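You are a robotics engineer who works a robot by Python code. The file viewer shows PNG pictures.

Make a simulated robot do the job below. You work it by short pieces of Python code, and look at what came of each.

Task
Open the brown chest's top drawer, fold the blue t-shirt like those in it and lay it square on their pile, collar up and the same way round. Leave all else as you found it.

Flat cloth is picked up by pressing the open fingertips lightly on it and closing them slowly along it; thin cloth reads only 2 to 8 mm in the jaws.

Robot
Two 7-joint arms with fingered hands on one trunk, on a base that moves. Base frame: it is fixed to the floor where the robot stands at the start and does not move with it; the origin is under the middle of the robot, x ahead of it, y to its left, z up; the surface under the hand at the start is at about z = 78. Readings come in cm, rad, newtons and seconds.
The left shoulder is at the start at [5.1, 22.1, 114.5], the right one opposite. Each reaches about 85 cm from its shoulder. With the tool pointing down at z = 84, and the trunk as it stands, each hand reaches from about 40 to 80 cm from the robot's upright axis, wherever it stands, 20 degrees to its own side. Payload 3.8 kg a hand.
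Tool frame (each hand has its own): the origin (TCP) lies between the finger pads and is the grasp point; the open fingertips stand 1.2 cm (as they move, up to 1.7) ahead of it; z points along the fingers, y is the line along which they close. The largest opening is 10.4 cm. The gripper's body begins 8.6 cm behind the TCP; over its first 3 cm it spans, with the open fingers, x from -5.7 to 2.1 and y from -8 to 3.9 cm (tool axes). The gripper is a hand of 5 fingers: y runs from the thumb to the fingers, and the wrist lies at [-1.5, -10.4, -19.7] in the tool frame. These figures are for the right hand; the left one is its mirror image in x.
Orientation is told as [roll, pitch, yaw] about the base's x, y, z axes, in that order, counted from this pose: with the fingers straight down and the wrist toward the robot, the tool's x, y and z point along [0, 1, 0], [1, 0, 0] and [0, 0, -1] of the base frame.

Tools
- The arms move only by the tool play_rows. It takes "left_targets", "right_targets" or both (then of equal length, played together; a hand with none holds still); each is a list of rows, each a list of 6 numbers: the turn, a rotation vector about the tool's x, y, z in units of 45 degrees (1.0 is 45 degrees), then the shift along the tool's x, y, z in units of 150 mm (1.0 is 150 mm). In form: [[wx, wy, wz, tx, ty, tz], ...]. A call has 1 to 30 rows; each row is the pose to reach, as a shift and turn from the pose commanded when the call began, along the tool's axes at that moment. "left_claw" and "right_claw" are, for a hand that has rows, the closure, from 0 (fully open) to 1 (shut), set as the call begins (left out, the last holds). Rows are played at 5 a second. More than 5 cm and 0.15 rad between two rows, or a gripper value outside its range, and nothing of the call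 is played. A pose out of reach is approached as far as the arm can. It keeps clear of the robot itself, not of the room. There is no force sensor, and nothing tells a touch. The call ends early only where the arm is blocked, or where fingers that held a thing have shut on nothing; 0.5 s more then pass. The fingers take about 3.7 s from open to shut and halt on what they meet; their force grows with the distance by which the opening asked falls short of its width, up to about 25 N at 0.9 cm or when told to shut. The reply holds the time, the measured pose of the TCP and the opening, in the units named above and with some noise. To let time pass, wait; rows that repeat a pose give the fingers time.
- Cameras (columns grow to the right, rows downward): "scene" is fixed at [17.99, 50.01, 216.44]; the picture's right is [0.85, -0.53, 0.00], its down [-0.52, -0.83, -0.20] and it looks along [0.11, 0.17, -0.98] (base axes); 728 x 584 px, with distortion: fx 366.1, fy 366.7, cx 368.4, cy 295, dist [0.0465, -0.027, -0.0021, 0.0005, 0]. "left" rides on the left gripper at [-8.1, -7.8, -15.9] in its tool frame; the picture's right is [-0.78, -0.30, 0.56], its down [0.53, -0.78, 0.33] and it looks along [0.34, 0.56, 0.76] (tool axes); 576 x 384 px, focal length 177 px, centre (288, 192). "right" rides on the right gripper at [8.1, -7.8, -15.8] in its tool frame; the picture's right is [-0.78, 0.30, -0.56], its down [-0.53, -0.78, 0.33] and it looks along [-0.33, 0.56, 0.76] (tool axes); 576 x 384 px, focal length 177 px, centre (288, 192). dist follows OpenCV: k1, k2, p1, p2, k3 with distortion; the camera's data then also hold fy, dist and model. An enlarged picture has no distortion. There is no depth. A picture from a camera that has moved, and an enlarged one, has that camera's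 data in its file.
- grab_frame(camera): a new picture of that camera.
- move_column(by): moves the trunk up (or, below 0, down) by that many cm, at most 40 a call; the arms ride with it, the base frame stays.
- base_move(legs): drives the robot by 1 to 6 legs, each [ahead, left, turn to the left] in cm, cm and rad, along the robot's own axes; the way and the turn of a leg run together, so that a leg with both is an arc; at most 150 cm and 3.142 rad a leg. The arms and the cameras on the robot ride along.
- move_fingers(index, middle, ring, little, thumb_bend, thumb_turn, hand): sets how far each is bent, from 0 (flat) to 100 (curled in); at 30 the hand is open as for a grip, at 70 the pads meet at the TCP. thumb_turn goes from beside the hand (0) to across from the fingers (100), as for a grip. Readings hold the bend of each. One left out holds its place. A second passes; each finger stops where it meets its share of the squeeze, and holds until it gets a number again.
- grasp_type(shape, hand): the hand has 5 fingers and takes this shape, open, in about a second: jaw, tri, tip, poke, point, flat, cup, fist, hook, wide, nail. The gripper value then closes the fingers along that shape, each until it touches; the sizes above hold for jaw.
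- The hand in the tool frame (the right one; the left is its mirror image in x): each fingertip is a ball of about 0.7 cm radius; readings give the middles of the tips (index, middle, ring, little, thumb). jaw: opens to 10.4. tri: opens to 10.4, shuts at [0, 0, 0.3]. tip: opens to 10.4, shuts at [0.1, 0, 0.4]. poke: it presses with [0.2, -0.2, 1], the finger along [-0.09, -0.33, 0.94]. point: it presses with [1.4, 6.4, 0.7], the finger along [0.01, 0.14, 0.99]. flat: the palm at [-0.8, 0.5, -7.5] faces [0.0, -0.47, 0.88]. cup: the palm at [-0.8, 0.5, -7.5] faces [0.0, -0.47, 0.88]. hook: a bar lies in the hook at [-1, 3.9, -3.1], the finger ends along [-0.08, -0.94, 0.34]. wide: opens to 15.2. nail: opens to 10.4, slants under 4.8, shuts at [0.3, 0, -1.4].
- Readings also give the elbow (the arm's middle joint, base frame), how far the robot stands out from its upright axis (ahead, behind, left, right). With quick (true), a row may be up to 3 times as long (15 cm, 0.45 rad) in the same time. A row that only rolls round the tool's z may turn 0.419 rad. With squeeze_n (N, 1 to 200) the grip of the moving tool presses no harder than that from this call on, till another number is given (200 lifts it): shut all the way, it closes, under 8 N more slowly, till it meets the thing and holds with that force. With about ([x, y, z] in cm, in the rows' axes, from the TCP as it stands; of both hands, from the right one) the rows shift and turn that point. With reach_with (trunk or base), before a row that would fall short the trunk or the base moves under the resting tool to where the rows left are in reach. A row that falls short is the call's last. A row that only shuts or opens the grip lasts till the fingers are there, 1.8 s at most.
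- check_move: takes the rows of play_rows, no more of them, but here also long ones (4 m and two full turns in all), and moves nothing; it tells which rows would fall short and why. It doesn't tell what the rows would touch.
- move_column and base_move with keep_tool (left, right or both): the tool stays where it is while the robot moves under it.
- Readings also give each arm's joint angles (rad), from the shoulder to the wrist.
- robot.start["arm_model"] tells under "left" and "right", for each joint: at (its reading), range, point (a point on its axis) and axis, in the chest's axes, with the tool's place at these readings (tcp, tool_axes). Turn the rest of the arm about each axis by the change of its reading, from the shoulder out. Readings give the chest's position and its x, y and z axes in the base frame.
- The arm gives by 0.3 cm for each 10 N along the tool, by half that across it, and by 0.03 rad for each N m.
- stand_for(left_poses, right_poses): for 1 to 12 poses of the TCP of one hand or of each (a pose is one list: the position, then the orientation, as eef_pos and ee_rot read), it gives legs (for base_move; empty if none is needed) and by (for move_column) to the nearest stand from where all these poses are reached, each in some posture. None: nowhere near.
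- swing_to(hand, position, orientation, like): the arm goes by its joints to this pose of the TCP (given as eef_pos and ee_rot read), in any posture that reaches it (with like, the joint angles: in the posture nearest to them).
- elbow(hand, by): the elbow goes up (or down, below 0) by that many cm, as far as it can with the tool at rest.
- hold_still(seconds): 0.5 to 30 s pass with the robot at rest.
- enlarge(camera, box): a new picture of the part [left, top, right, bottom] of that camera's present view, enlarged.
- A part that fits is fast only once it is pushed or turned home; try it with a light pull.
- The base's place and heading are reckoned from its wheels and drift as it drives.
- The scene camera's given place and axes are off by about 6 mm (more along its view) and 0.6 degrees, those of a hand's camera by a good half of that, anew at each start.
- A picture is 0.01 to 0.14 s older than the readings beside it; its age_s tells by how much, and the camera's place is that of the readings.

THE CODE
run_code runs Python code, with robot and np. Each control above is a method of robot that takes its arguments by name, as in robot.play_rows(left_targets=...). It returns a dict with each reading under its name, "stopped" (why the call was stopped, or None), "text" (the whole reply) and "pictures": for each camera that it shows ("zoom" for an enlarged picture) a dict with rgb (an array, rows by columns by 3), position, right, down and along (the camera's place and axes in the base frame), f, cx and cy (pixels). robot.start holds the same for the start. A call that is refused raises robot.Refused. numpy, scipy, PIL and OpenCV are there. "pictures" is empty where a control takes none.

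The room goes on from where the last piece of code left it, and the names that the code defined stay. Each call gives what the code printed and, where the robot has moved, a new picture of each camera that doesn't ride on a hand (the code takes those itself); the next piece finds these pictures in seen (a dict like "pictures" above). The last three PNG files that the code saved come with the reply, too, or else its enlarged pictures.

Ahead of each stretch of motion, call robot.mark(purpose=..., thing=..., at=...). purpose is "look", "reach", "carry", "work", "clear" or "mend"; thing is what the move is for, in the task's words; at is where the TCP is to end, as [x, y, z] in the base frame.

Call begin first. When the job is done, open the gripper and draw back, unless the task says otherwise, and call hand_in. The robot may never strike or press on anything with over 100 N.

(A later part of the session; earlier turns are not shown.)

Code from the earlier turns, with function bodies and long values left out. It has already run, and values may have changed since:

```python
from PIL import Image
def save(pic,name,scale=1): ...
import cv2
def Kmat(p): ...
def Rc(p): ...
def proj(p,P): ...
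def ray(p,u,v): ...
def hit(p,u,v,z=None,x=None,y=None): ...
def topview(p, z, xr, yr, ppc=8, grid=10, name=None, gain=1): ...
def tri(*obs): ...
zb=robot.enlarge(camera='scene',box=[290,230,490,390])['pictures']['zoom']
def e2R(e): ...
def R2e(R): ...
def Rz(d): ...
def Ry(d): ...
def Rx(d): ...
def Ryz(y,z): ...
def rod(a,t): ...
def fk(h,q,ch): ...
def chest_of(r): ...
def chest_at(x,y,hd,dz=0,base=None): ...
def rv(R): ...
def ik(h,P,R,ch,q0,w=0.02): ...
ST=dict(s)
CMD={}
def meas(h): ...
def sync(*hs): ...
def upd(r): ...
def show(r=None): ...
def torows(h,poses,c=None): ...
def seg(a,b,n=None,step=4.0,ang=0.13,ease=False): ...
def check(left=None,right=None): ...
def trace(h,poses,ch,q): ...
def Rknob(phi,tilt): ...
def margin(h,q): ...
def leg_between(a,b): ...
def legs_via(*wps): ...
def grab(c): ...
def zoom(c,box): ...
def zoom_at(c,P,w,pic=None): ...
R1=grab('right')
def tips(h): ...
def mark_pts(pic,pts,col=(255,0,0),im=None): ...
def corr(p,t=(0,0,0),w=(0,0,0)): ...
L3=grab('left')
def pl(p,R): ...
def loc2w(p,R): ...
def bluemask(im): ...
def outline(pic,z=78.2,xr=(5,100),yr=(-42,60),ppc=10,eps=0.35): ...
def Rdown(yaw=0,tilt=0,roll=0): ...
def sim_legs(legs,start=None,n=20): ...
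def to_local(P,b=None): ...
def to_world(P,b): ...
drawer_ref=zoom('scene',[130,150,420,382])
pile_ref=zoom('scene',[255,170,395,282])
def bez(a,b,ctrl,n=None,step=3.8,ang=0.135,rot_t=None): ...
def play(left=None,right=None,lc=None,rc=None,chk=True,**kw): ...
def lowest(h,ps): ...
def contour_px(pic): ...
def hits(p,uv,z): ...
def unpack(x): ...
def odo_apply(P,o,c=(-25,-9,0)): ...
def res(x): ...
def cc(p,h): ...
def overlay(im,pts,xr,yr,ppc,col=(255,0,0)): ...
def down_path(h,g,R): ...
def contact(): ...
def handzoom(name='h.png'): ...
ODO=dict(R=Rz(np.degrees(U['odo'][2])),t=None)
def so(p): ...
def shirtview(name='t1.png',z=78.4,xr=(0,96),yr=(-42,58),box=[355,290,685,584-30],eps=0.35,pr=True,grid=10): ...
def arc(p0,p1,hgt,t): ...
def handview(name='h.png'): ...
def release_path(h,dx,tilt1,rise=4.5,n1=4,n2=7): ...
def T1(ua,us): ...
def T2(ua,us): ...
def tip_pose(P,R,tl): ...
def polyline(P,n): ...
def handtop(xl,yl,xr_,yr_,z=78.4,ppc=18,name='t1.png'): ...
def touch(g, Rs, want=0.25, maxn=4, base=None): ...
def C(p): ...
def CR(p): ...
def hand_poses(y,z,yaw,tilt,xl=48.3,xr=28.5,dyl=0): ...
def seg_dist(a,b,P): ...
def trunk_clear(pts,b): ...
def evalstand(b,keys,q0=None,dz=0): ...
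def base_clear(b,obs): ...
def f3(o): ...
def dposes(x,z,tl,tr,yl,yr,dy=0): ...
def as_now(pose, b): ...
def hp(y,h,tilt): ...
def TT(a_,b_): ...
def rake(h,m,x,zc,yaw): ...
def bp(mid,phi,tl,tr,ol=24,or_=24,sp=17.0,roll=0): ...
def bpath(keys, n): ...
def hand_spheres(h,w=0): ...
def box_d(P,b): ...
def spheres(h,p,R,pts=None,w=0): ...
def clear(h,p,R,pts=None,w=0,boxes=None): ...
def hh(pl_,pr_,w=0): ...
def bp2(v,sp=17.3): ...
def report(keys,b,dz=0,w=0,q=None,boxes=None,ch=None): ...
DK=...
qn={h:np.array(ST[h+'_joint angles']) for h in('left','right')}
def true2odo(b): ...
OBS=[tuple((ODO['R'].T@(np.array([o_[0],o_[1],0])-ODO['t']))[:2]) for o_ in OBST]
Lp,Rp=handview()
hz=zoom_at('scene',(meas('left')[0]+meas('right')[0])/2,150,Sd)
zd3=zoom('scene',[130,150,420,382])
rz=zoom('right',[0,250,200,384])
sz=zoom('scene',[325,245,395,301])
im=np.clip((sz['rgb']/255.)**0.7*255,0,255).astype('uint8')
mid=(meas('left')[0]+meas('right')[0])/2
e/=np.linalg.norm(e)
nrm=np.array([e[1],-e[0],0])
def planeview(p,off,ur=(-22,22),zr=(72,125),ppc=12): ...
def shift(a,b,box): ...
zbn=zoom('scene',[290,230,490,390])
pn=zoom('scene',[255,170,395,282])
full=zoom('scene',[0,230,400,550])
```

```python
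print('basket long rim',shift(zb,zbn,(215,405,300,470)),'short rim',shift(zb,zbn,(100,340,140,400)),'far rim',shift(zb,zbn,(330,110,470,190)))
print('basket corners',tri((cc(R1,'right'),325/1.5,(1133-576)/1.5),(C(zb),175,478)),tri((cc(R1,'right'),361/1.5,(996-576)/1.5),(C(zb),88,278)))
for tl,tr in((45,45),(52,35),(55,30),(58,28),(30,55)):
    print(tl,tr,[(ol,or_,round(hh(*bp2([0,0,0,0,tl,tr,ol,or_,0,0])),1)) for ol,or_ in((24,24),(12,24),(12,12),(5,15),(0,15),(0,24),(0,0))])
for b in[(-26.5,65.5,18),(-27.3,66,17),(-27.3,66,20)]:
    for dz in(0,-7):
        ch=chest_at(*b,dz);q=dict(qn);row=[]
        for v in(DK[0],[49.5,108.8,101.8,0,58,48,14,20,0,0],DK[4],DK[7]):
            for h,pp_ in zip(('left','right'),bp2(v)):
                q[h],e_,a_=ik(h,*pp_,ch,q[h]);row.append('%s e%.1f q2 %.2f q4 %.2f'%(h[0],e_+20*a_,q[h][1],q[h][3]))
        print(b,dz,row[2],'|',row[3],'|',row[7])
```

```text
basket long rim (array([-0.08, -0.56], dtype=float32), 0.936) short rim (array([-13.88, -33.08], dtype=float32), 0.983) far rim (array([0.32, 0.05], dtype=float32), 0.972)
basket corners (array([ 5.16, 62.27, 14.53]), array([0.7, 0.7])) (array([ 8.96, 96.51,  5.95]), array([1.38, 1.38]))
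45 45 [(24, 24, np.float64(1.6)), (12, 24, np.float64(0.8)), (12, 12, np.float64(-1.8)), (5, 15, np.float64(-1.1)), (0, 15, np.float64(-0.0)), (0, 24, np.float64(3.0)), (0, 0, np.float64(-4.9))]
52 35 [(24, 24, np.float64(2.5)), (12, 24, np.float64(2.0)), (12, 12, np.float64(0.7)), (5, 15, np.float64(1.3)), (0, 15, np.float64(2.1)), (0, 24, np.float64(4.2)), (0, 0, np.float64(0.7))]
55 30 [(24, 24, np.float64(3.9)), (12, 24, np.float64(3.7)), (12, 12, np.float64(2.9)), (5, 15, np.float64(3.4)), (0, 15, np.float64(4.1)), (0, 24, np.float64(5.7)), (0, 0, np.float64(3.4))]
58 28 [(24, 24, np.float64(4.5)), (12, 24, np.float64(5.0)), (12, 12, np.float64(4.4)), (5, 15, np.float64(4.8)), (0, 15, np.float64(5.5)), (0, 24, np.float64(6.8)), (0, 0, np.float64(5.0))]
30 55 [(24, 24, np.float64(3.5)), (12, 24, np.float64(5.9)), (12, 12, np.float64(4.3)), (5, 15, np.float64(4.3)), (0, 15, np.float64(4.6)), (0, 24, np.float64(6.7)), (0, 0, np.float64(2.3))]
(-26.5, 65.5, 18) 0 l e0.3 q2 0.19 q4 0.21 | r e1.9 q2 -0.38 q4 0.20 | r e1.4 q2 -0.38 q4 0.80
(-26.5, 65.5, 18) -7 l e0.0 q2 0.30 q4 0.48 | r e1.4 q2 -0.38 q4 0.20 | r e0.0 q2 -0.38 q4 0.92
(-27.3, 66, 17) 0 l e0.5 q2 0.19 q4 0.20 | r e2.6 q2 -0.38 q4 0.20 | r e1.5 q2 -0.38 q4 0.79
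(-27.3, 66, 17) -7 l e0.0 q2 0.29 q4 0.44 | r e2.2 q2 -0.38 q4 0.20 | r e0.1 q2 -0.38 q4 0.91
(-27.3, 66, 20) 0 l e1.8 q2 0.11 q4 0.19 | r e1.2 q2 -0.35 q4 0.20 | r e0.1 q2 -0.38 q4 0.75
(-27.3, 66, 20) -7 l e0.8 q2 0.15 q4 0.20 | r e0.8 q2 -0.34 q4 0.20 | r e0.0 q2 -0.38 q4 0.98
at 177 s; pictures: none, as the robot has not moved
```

```python
def cur_v():
    pl_,Rl=CMD['left'];pr_,Rr_=CMD['right'];m=(pl_+pr_)/2;e=pl_-pr_;phi=np.degrees(np.arctan2(-e[0],e[1]))
    el,er=np.degrees(R2e(Rl)),np.degrees(R2e(Rr_))
    return np.array([*m,phi,-el[1],-er[1],el[2]-phi,er[2]-phi,0,0]),np.linalg.norm(e[:2])
def bpath2(keys,n,sp0=None,sp=17.3):
    from scipy.interpolate import PchipInterpolator
    K=np.array(keys,float);D=np.diff(K,axis=0)
    S=np.r_[0,np.cumsum(np.maximum(np.linalg.norm(D[:,:3],axis=1),0.35*np.abs(D[:,3:]).max(1)))]
    V=PchipInterpolator(S,K)(np.linspace(0,S[-1],n+1)[1:]);sp0=sp0 or sp
    P=[bp2(v,sp0+(sp-sp0)*(i+1)/n) for i,v in enumerate(V)];return [p[0] for p in P],[p[1] for p in P],V
v0,sp0=cur_v();print(v0.round(1),sp0)
v1=v0.copy();v1[2]+=3.6;v1[3]+=6;v1[4:8]=[52,35,8,16]
a_,b_,V=bpath2([v0,v1],5,sp0);print([round(hh(x,y),1) for x,y in zip(a_,b_)])
robot.mark(purpose='mend',thing='folded blue t-shirt: go round what stopped the base',at=[24,93,124])
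r=play(a_,b_)
D_=true2odo((-26.8,66,19.5));legs=legs_via((-27.8,55,12),D_);print(legs)
robot.mark(purpose='carry',thing='folded blue t-shirt',at=[17,117,71.5])
t0=ST['clock'];r=upd(robot.base_move(legs=legs));sync();show();print('took',ST['clock']-t0)
Lp,Rp=handview()
zb2=zoom('scene',[170,190,420,390]);save(zb2,'h2.png',1.5)
```

```text
[ 29.3  70.7 120.4 -18.4  41.9  42.1  23.9  23.9   0.    0. ] 17.006739840427965
[np.float64(0.7), np.float64(0.1), np.float64(-0.1), np.float64(0.3), np.float64(1.1)]
[[-3.0697757397558187, 2.5869662171009375, 0.02143951023931956], [3.112327498137179, 9.568180795653515, 0.12483987994937534]]
t 181.5 stopped None base [-27.62, 65.26, 0.334] trunk [-22.3, 23.3]
  left [23.78, 98.46, 123.91] [0.004, -0.906, 0.064] w 0.0 err [0. 0. 0.] elbow [-21.11, 115.5, 111.19] q [1.4, 1.014, -0.789, 2.115, 0.592, -0.939, 0.887]
  right [22.5, 81.24, 124.33] [0.002, -0.611, 0.204] w 0.0 err [0. 0. 0.] elbow [4.4, 42.89, 136.1] q [2.623, 0.41, -1.84, 1.916, 1.126, -1.435, 1.646]
took 2.5999999999999943
at 184 s; pictures: scene, h.png, h2.png
```

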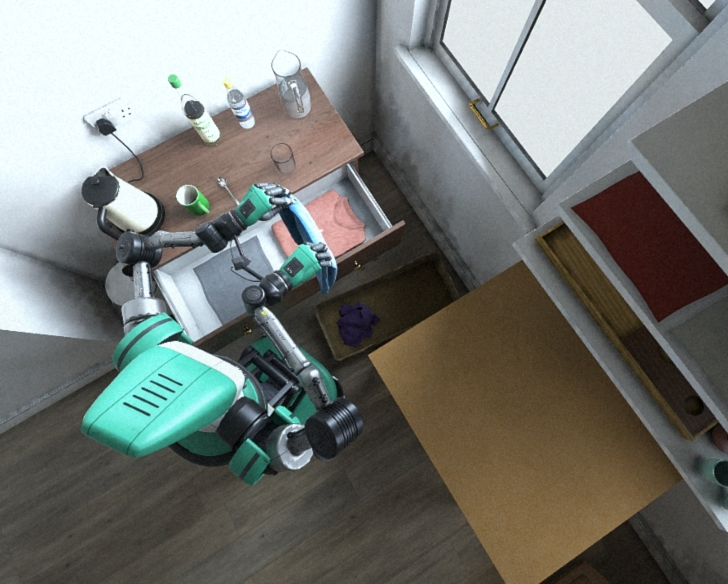

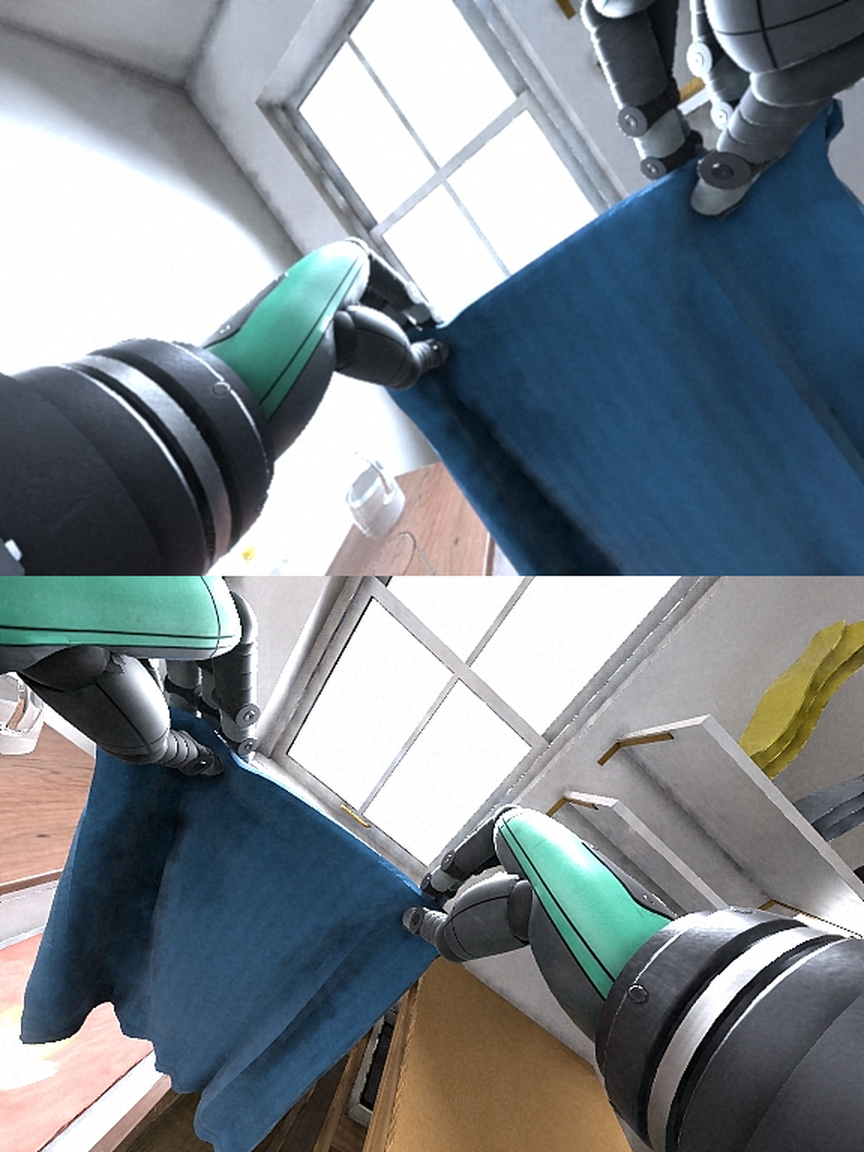

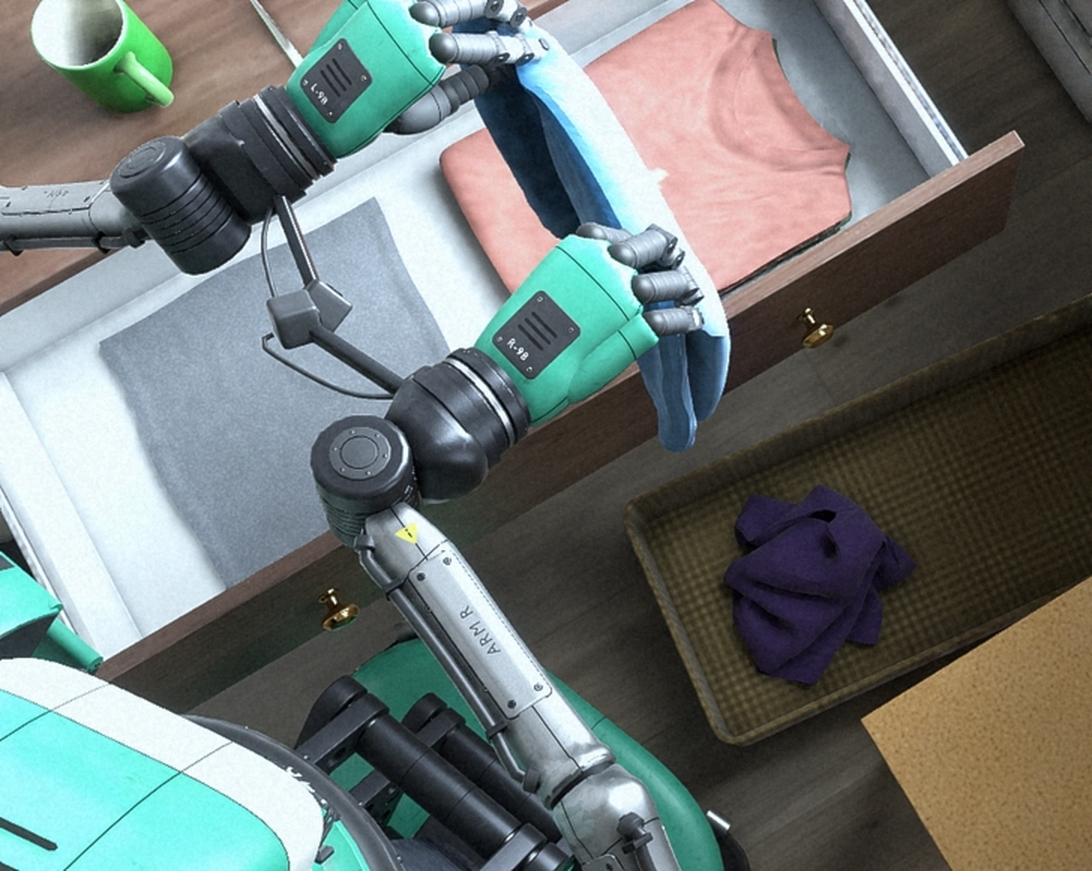

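```python
hz=zoom_at('scene',(meas('left')[0]+meas('right')[0])/2,130);qz=so(hz)
Image.fromarray(mark_pts(qz,list(tips('left'))+list(tips('right')))).resize((1092,871),Image.LANCZOS).save('h2.png')
print((proj(qz,tips('left'))*1.5).round(0).tolist(),(proj(qz,tips('right'))*1.5).round(0).tolist(),'px/cm',qz['f']*1.5/97)
def to_odo(P): return (np.asarray(P,float)-ODO['t'])@ODO['R']
def to_true(P): return np.asarray(P,float)@ODO['R'].T+ODO['t']
def draw_lines(pic,lines,col=(255,0,0),sc=1.5):
    im=cv2.resize(np.ascontiguousarray(pic['rgb'].astype('uint8')),None,fx=sc,fy=sc,interpolation=cv2.INTER_CUBIC)
    for a,b in lines:
        P=np.linspace(to_odo(a),to_odo(b),60);uv=proj(pic,P)*sc
        for u,v in uv:
            if np.isfinite(u) and abs(u)<3000 and abs(v)<3000: cv2.circle(im,(int(u),int(v)),1,col,-1)
    return im
LINES=[([-39,123,85.5],[60.6,123,85.5]),([60.6,123,85.5],[60.6,168,85.5]),([-37.8,91.6,83.3],[58.8,91.1,83.3]),([-37.8,90.2,83.3],[58.8,89.7,83.3]),([14.7,124,67.7],[45.2,124.1,67.8])]
Image.fromarray(np.concatenate([draw_lines(cc(Lp,'left'),LINES),draw_lines(cc(Rp,'right'),LINES)],0)).save('h.png')
pt=topview(C(pile_ref),67.8,(5,60),(88,130),ppc=16,grid=5,name='t1.png')
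m=((pt[...,0].astype(int)-pt[...,2]>25)&(pt[...,0]>170)).astype('uint8');m[:,int((130-96.4)*16):]=0
pt0=topview(C(pile_ref),67.8,(5,60),(88,130),ppc=16,grid=0);m=(((pt0[...,0].astype(int)-pt0[...,2]>25)&(pt0[...,0]>165))).astype('uint8');m[:,int((130-96.6)*16):]=0
c=max(cv2.findContours(m,cv2.RETR_EXTERNAL,cv2.CHAIN_APPROX_NONE)[0],key=cv2.contourArea);a=cv2.approxPolyDP(c,5,True)[:,0]
PILE=np.stack([60-a[:,1]/16,130-a[:,0]/16],1);print(PILE.round(1).tolist())
```

```text
[[459.0, 176.0], [427.0, 126.0], [387.0, 106.0], [332.0, 75.0], [426.0, 191.0]] [[673.0, 586.0], [698.0, 618.0], [731.0, 674.0], [748.0, 713.0], [641.0, 627.0]] px/cm 31.844845360824745
[[45.7, 97.7], [47.2, 102.2], [48.9, 103.5], [47.8, 103.8], [48.5, 104.1], [47.5, 107.1], [47.2, 110.5], [48.4, 118.1], [46.6, 120.2], [45.2, 124.4], [39.4, 124.9], [24.4, 124.0], [15.5, 124.3], [14.5, 123.9], [13.2, 114.2], [13.3, 105.7], [14.2, 97.4], [22.6, 97.8], [44.4, 97.2]]
at 184 s; pictures: h2.png, h.png, t1.png
```

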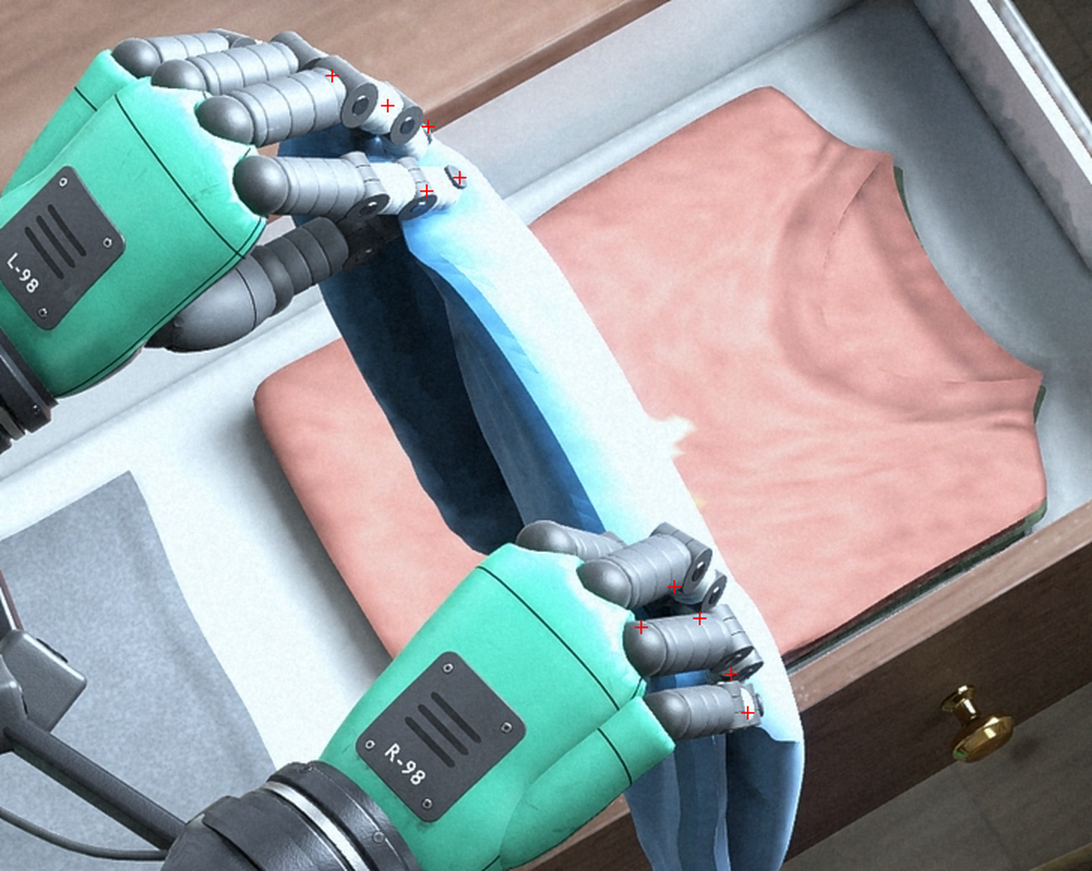

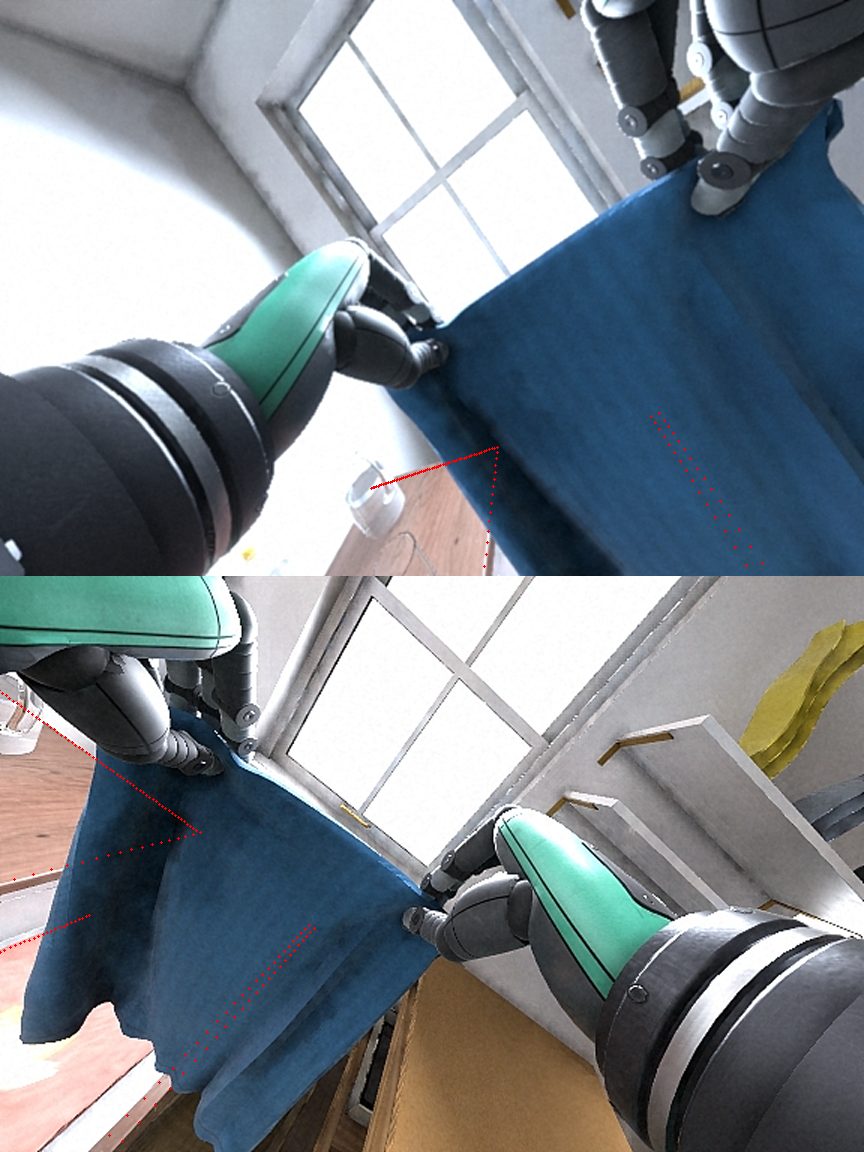

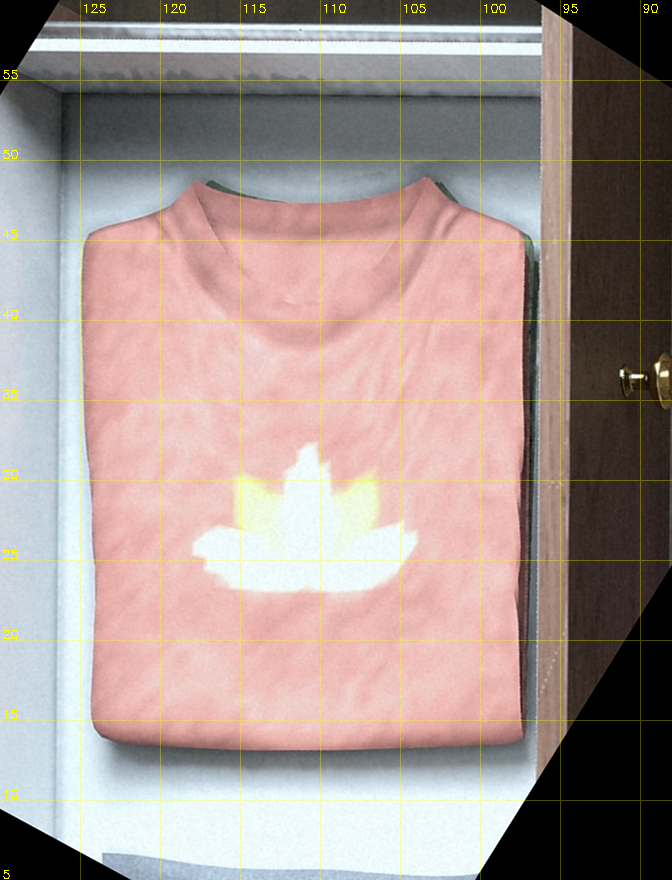

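```python
import inspect
print(cur_v())
sc=grab('scene'); save(sc,'s.png') if False else Image.fromarray(sc['rgb'].astype('uint8')).resize((1092,876)).save('s.png')
l=grab('left');r_=grab('right')
Image.fromarray(np.vstack([l['rgb'],r_['rgb']]).astype('uint8')).resize((1008,1344)).save('h.png')
```

```text
(array([ 23.14      ,  89.85      , 124.12      ,  -4.25110174,
        51.90997624,  35.00772128,   7.91803163,  15.93944076,
         0.        ,   0.        ]), np.float64(17.2675070580556))
at 184 s; pictures: s.png, h.png
```

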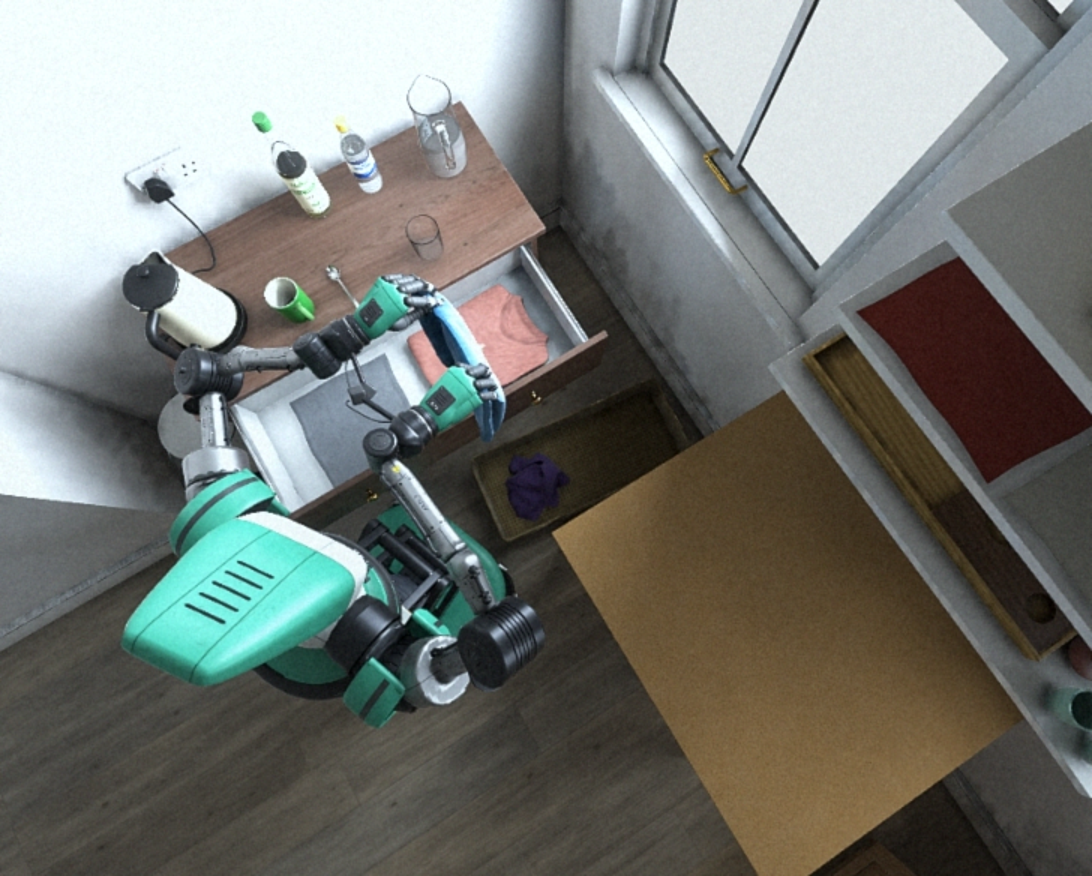

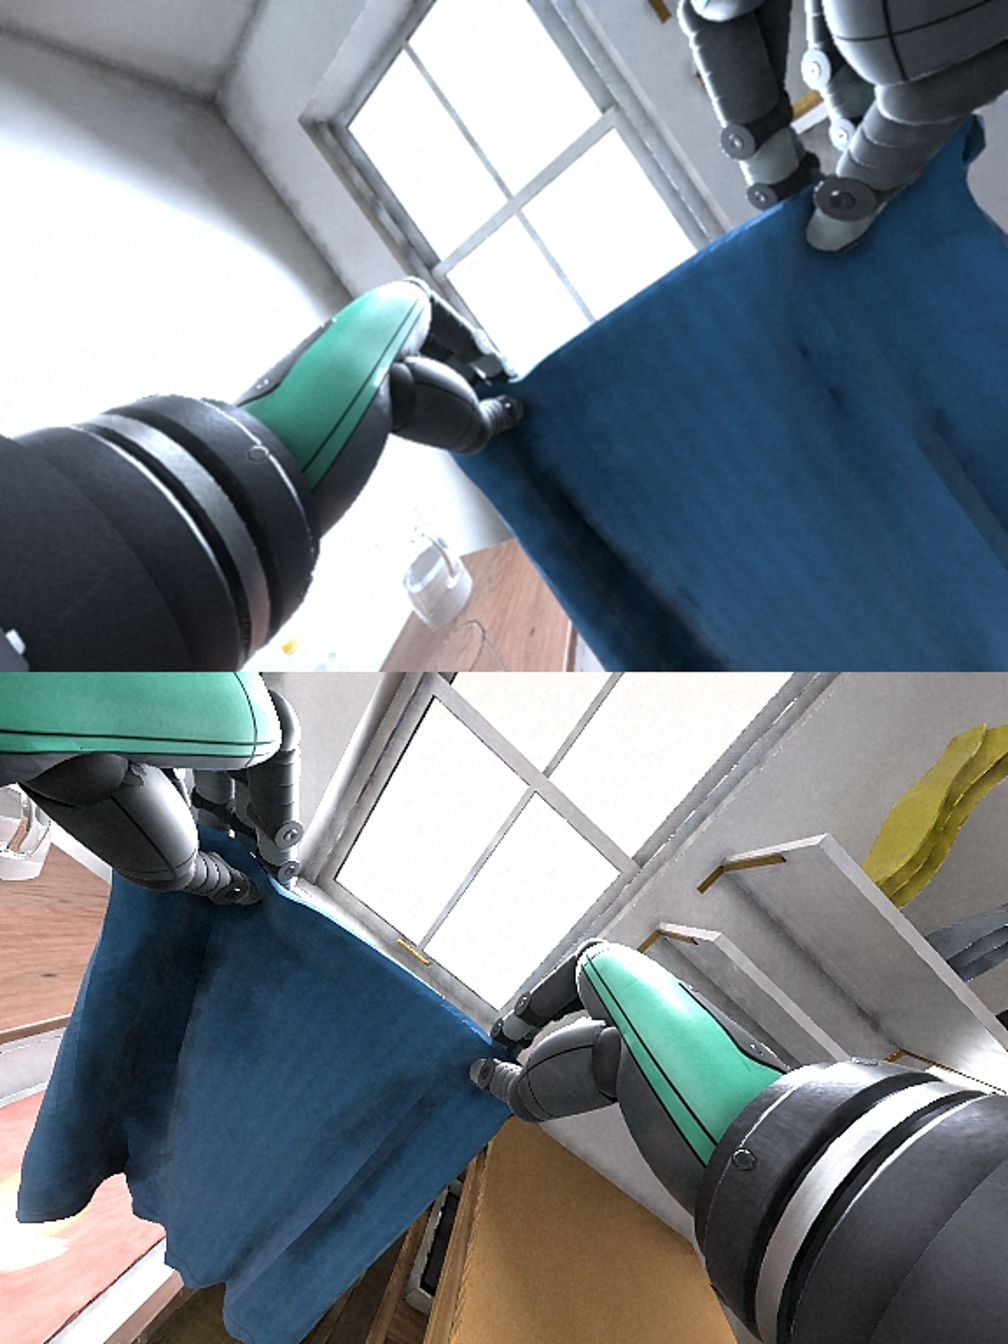

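```python
z=zoom('scene',[200,290,380,434]);Image.fromarray(z['rgb'].astype('uint8')).resize((1092,876)).save('z1.png')
def v2odo(v):
    v=np.array(v,float);o=v.copy();o[:3]=to_odo(v[:3]);o[3]=v[3]-np.degrees(np.arctan2(ODO['R'][1,0],ODO['R'][0,0]));return o
def v2true(v):
    v=np.array(v,float);o=v.copy();o[:3]=to_true(v[:3]);o[3]=v[3]+np.degrees(np.arctan2(ODO['R'][1,0],ODO['R'][0,0]));return o
cp,cR=chest_of(ST);print(cp,cR,ODO)
for dz in (0,-4,-7,-10):
    print('dz',dz)
    ch=(to_true(cp)+[0,0,dz],ODO['R']@cR)
    report([v2true(cur_v()[0])]+DK,None,ch=ch)
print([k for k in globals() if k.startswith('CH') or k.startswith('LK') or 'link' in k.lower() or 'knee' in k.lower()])
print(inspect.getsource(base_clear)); print(OBS)
```

```text
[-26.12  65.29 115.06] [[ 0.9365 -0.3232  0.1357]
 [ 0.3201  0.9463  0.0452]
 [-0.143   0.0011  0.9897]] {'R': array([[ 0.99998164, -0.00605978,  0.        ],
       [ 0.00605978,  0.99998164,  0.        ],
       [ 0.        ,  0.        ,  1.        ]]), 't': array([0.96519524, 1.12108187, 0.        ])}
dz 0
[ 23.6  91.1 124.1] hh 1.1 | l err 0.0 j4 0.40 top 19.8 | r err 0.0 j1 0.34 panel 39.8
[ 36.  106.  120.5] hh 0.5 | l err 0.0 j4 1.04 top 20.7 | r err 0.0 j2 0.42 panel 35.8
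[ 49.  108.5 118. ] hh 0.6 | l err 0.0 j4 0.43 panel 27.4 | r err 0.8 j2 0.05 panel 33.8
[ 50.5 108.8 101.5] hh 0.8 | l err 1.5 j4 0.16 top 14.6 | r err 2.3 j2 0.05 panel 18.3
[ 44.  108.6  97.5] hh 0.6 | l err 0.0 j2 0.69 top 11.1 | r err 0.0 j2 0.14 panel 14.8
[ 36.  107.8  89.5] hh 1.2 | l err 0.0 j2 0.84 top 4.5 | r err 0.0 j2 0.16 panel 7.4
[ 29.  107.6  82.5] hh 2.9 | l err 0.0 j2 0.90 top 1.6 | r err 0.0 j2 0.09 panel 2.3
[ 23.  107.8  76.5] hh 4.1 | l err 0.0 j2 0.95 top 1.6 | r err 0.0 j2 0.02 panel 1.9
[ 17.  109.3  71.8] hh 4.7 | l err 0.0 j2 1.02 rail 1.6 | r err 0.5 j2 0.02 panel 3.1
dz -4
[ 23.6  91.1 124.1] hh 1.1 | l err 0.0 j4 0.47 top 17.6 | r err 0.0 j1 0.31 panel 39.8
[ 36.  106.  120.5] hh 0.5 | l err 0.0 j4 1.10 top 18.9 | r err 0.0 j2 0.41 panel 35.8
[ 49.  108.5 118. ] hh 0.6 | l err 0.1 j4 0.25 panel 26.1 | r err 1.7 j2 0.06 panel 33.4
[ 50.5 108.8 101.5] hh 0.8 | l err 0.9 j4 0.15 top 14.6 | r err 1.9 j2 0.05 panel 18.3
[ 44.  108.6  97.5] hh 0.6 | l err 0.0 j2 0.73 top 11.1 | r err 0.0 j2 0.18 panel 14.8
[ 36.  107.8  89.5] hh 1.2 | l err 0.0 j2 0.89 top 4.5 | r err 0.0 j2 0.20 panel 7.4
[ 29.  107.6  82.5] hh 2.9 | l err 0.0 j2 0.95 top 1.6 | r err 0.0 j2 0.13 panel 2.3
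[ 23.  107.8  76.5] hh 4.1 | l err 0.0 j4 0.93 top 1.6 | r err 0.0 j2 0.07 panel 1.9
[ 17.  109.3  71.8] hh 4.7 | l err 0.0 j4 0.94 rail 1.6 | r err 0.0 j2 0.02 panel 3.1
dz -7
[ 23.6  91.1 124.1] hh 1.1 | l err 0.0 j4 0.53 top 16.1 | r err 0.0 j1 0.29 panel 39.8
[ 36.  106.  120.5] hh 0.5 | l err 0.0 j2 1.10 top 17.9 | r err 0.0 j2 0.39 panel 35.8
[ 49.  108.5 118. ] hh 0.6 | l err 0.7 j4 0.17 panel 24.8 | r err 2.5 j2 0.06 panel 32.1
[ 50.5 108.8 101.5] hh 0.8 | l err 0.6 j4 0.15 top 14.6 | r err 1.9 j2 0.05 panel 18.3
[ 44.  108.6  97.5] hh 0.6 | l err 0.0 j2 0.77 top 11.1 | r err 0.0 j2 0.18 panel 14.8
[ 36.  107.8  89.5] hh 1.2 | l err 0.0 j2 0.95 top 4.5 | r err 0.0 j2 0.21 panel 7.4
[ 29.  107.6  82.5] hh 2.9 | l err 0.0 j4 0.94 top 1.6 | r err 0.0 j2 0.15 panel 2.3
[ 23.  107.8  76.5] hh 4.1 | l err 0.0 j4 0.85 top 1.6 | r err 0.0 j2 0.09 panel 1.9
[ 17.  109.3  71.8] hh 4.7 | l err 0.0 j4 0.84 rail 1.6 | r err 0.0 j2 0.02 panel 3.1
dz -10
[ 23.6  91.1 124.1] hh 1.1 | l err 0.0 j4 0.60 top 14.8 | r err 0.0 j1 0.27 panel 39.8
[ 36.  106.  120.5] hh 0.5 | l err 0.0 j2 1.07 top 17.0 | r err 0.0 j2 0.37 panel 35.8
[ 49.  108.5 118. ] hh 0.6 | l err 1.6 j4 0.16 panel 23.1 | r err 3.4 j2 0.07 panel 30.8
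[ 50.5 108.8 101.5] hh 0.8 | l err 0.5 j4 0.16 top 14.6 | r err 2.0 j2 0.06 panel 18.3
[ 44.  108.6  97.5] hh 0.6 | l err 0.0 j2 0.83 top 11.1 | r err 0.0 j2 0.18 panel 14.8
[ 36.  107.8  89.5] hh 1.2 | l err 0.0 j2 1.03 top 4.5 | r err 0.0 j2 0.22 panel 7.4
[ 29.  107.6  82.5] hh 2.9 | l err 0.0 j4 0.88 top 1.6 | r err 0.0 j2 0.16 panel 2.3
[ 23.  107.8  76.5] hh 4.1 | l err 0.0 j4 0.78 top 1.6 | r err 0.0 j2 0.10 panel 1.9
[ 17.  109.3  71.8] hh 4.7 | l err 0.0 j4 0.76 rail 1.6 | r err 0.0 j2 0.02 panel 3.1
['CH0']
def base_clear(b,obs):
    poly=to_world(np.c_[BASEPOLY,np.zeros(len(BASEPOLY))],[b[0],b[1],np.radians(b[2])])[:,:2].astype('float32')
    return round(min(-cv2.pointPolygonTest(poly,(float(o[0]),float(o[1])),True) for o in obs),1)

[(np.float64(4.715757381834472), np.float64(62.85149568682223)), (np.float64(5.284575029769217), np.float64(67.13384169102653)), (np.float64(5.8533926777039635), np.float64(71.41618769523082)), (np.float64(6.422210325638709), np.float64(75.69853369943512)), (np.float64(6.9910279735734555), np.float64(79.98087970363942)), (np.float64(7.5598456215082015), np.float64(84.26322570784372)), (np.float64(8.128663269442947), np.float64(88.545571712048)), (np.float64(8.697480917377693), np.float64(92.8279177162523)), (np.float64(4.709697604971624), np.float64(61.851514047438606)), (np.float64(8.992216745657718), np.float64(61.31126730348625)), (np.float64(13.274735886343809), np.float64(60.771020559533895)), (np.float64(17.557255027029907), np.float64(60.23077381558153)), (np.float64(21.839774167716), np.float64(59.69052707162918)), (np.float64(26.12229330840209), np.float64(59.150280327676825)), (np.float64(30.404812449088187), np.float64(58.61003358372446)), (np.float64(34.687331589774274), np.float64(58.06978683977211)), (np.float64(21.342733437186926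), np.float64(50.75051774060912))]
at 184 s; pictures: z1.png
```

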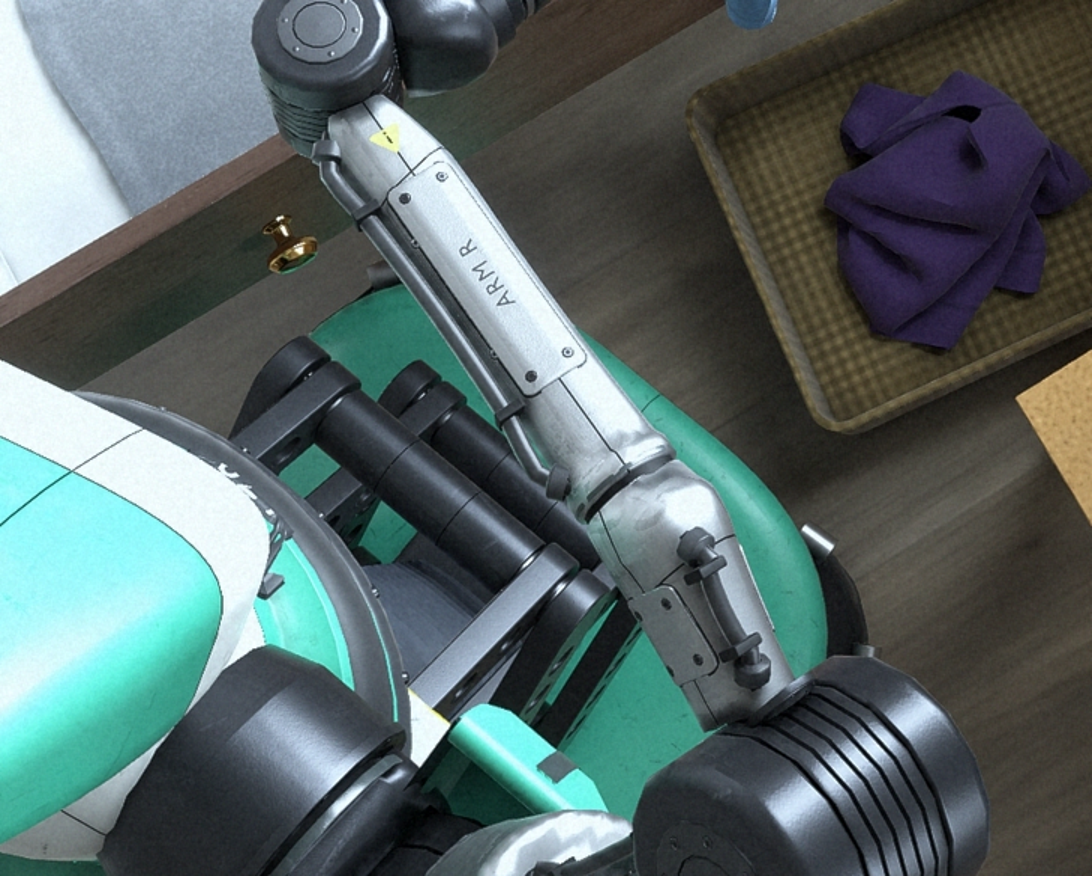

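```python
z=zoom('scene',[255,170,375,310]);Z=C(z)
im=z['rgb'].astype('uint8').copy();print(im.shape)
pl_,pr_=to_true(meas('left')[0]),to_true(meas('right')[0]);print(pl_,pr_)
for P in (pl_,pr_):
    for dz in (0,-10,-20,-33):
        u=proj(Z,P+[0,0,dz]);cv2.circle(im,(int(u[0]),int(u[1])),3,(255,0,0),-1)
Image.fromarray(im).resize((im.shape[1]*3//2,im.shape[0]*3//2),Image.LANCZOS).save('z1.png')
topview(Z,91,(5,45),(65,115),ppc=18,grid=5,name='t1.png')
```

```text
(581, 728, 3)
[ 24.148113    99.72337558 123.91      ] [ 22.97248586  82.49593523 124.33      ]
at 184 s; pictures: z1.png, t1.png
```

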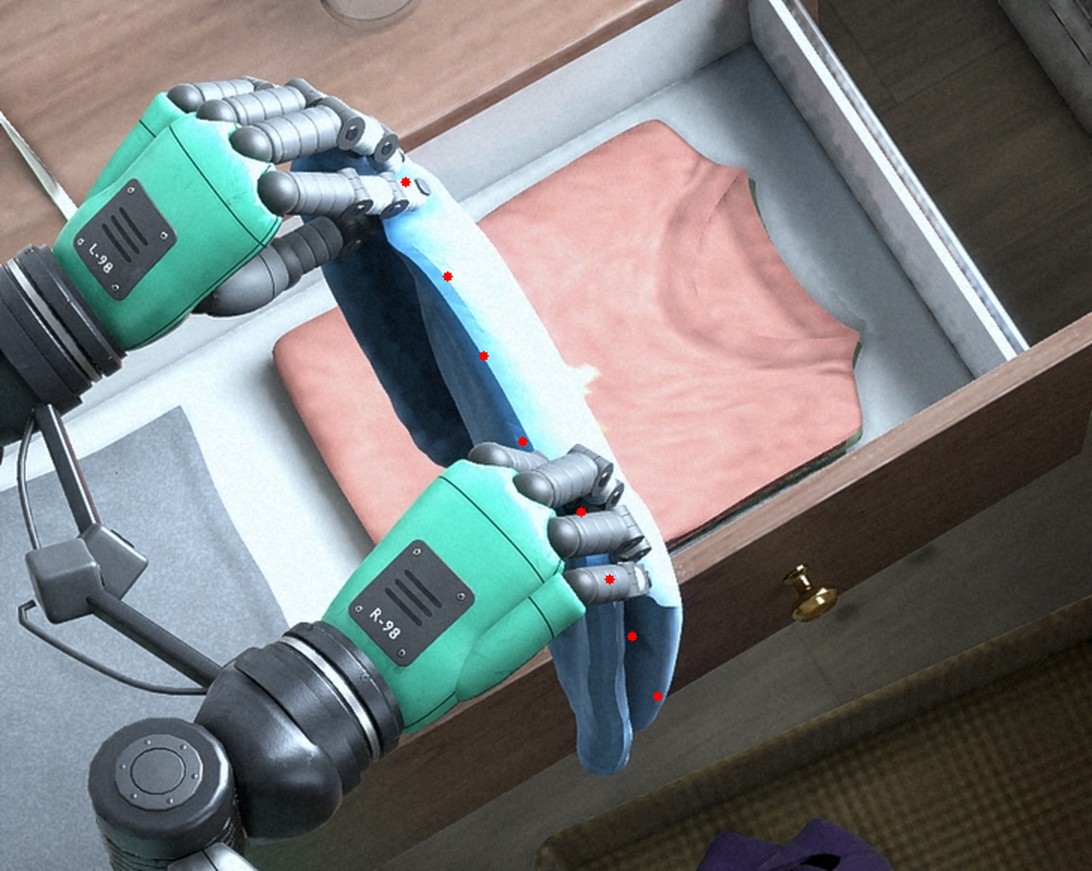

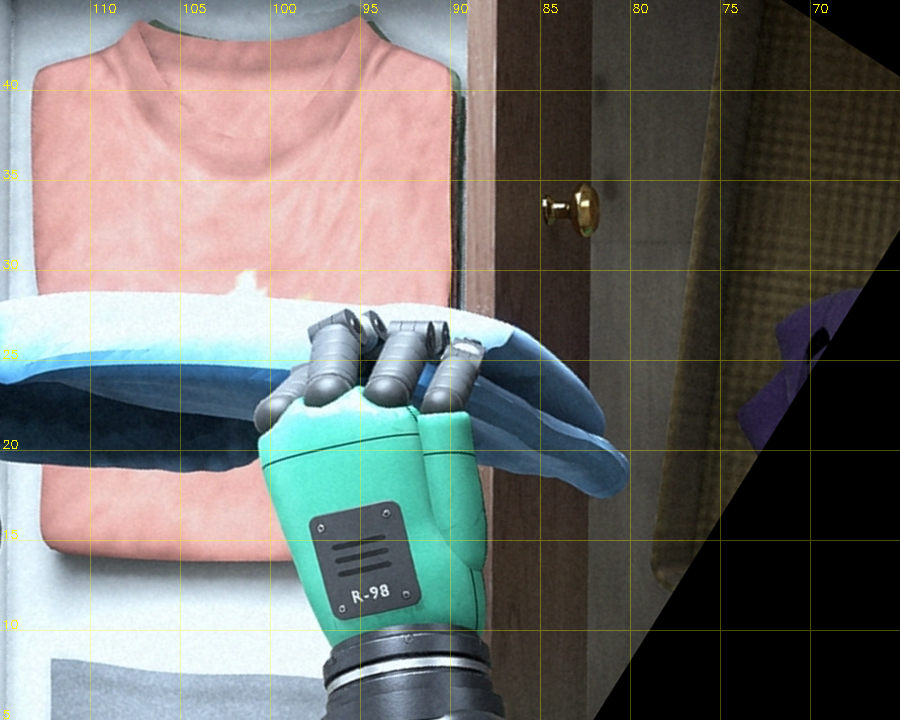

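```python
r_=grab('right')
z=zoom('right',[0,224,240,384]);Zr=cc(z,'right')
Image.fromarray(z['rgb'].astype('uint8')).resize((1152,768),Image.LANCZOS).save('z1.png');print(z['rgb'].shape)
Rr=cc(r_,'right');print(Rr['position'])
for nm,uv in (('Lcorner',(18/1.75,(1220-672)/1.75)),('a',(70/1.75,(1220-672)/1.75)),('ripple',(125/1.75,(1172-672)/1.75)),('b',(135/1.75,(1215-672)/1.75)),('c',(168/1.75,(1265-672)/1.75)),('d',(225/1.75,(1285-672)/1.75)),('e',(225/1.75,(1325-672)/1.75))):
    print(nm,[np.round(to_true(hit(Rr,uv,zz)),1) for zz in (91.7,89.5)] )
```

```text
(384, 576, 3)
[  5.70521318  85.97125613 132.67042005]
Traceback (most recent call last):
  File "code95", line 6, in <module>
    print(nm,[np.round(to_true(hit(Rr,uv,zz)),1) for zz in (91.7,89.5)] )
                               ~~~^^^^^^^^^^
  File "code2", line 25, in hit
    d=ray(p,u,v);o=np.asarray(p['position'],float)
  File "code2", line 22, in ray
    else: xy=[(u-p['cx'])/p['f'],(v-p['cy'])/p['f']]
               ~^~~~~~~~
TypeError: unsupported operand type(s) for -: 'tuple' and 'float'
at 184 s; pictures: z1.png
```

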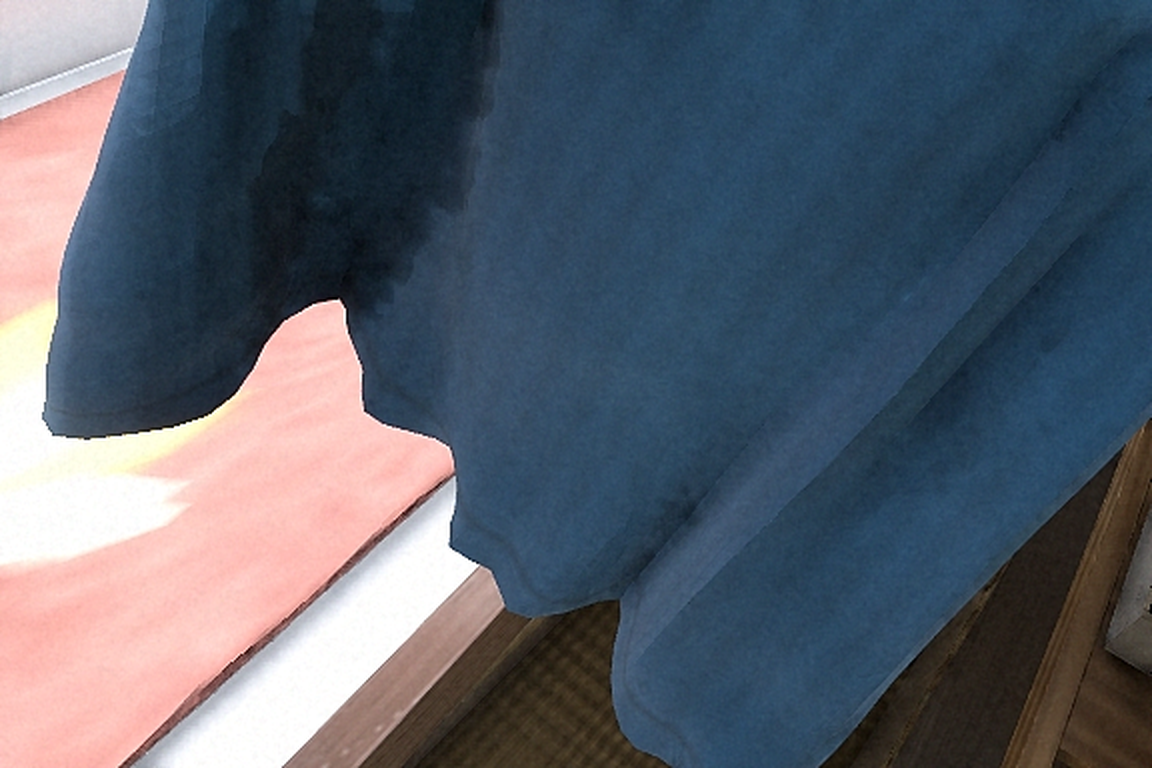

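```python
for uv in ((48,432),(150,430),(225,400),(280,322),(340,300),(365,410),(450,445),(455,548),(510,612),(620,598),(620,730),(660,765)):
    print(uv,[np.round(to_true(hit(Zr,uv[0]/2,uv[1]/2,zz)),1) for zz in (91.7,90)] )
```

```text
(48, 432) [array([ 19.2, 101.6,  91.7]), array([ 19.7, 102.2,  90. ])]
(150, 430) [array([ 20. , 100. ,  91.7]), array([ 20.6, 100.6,  90. ])]
(225, 400) [array([21.2, 99.5, 91.7]), array([ 21.8, 100. ,  90. ])]
(280, 322) [array([ 23.2, 100.6,  91.7]), array([ 23.9, 101.1,  90. ])]
(340, 300) [array([ 24.4, 100.1,  91.7]), array([ 25.1, 100.6,  90. ])]
(365, 410) [array([22.4, 96.7, 91.7]), array([23.1, 97.1, 90. ])]
(450, 445) [array([22.6, 94.1, 91.7]), array([23.3, 94.4, 90. ])]
(455, 548) [array([20.7, 91.7, 91.7]), array([21.4, 91.9, 90. ])]
(510, 612) [array([20.1, 89.2, 91.7]), array([20.7, 89.3, 90. ])]
(620, 598) [array([21.5, 86.9, 91.7]), array([22.1, 86.9, 90. ])]
(620, 730) [array([19.1, 84.5, 91.7]), array([19.6, 84.4, 90. ])]
(660, 765) [array([18.8, 82.9, 91.7]), array([19.4, 82.8, 90. ])]
at 184 s; pictures: none, as the robot has not moved
```

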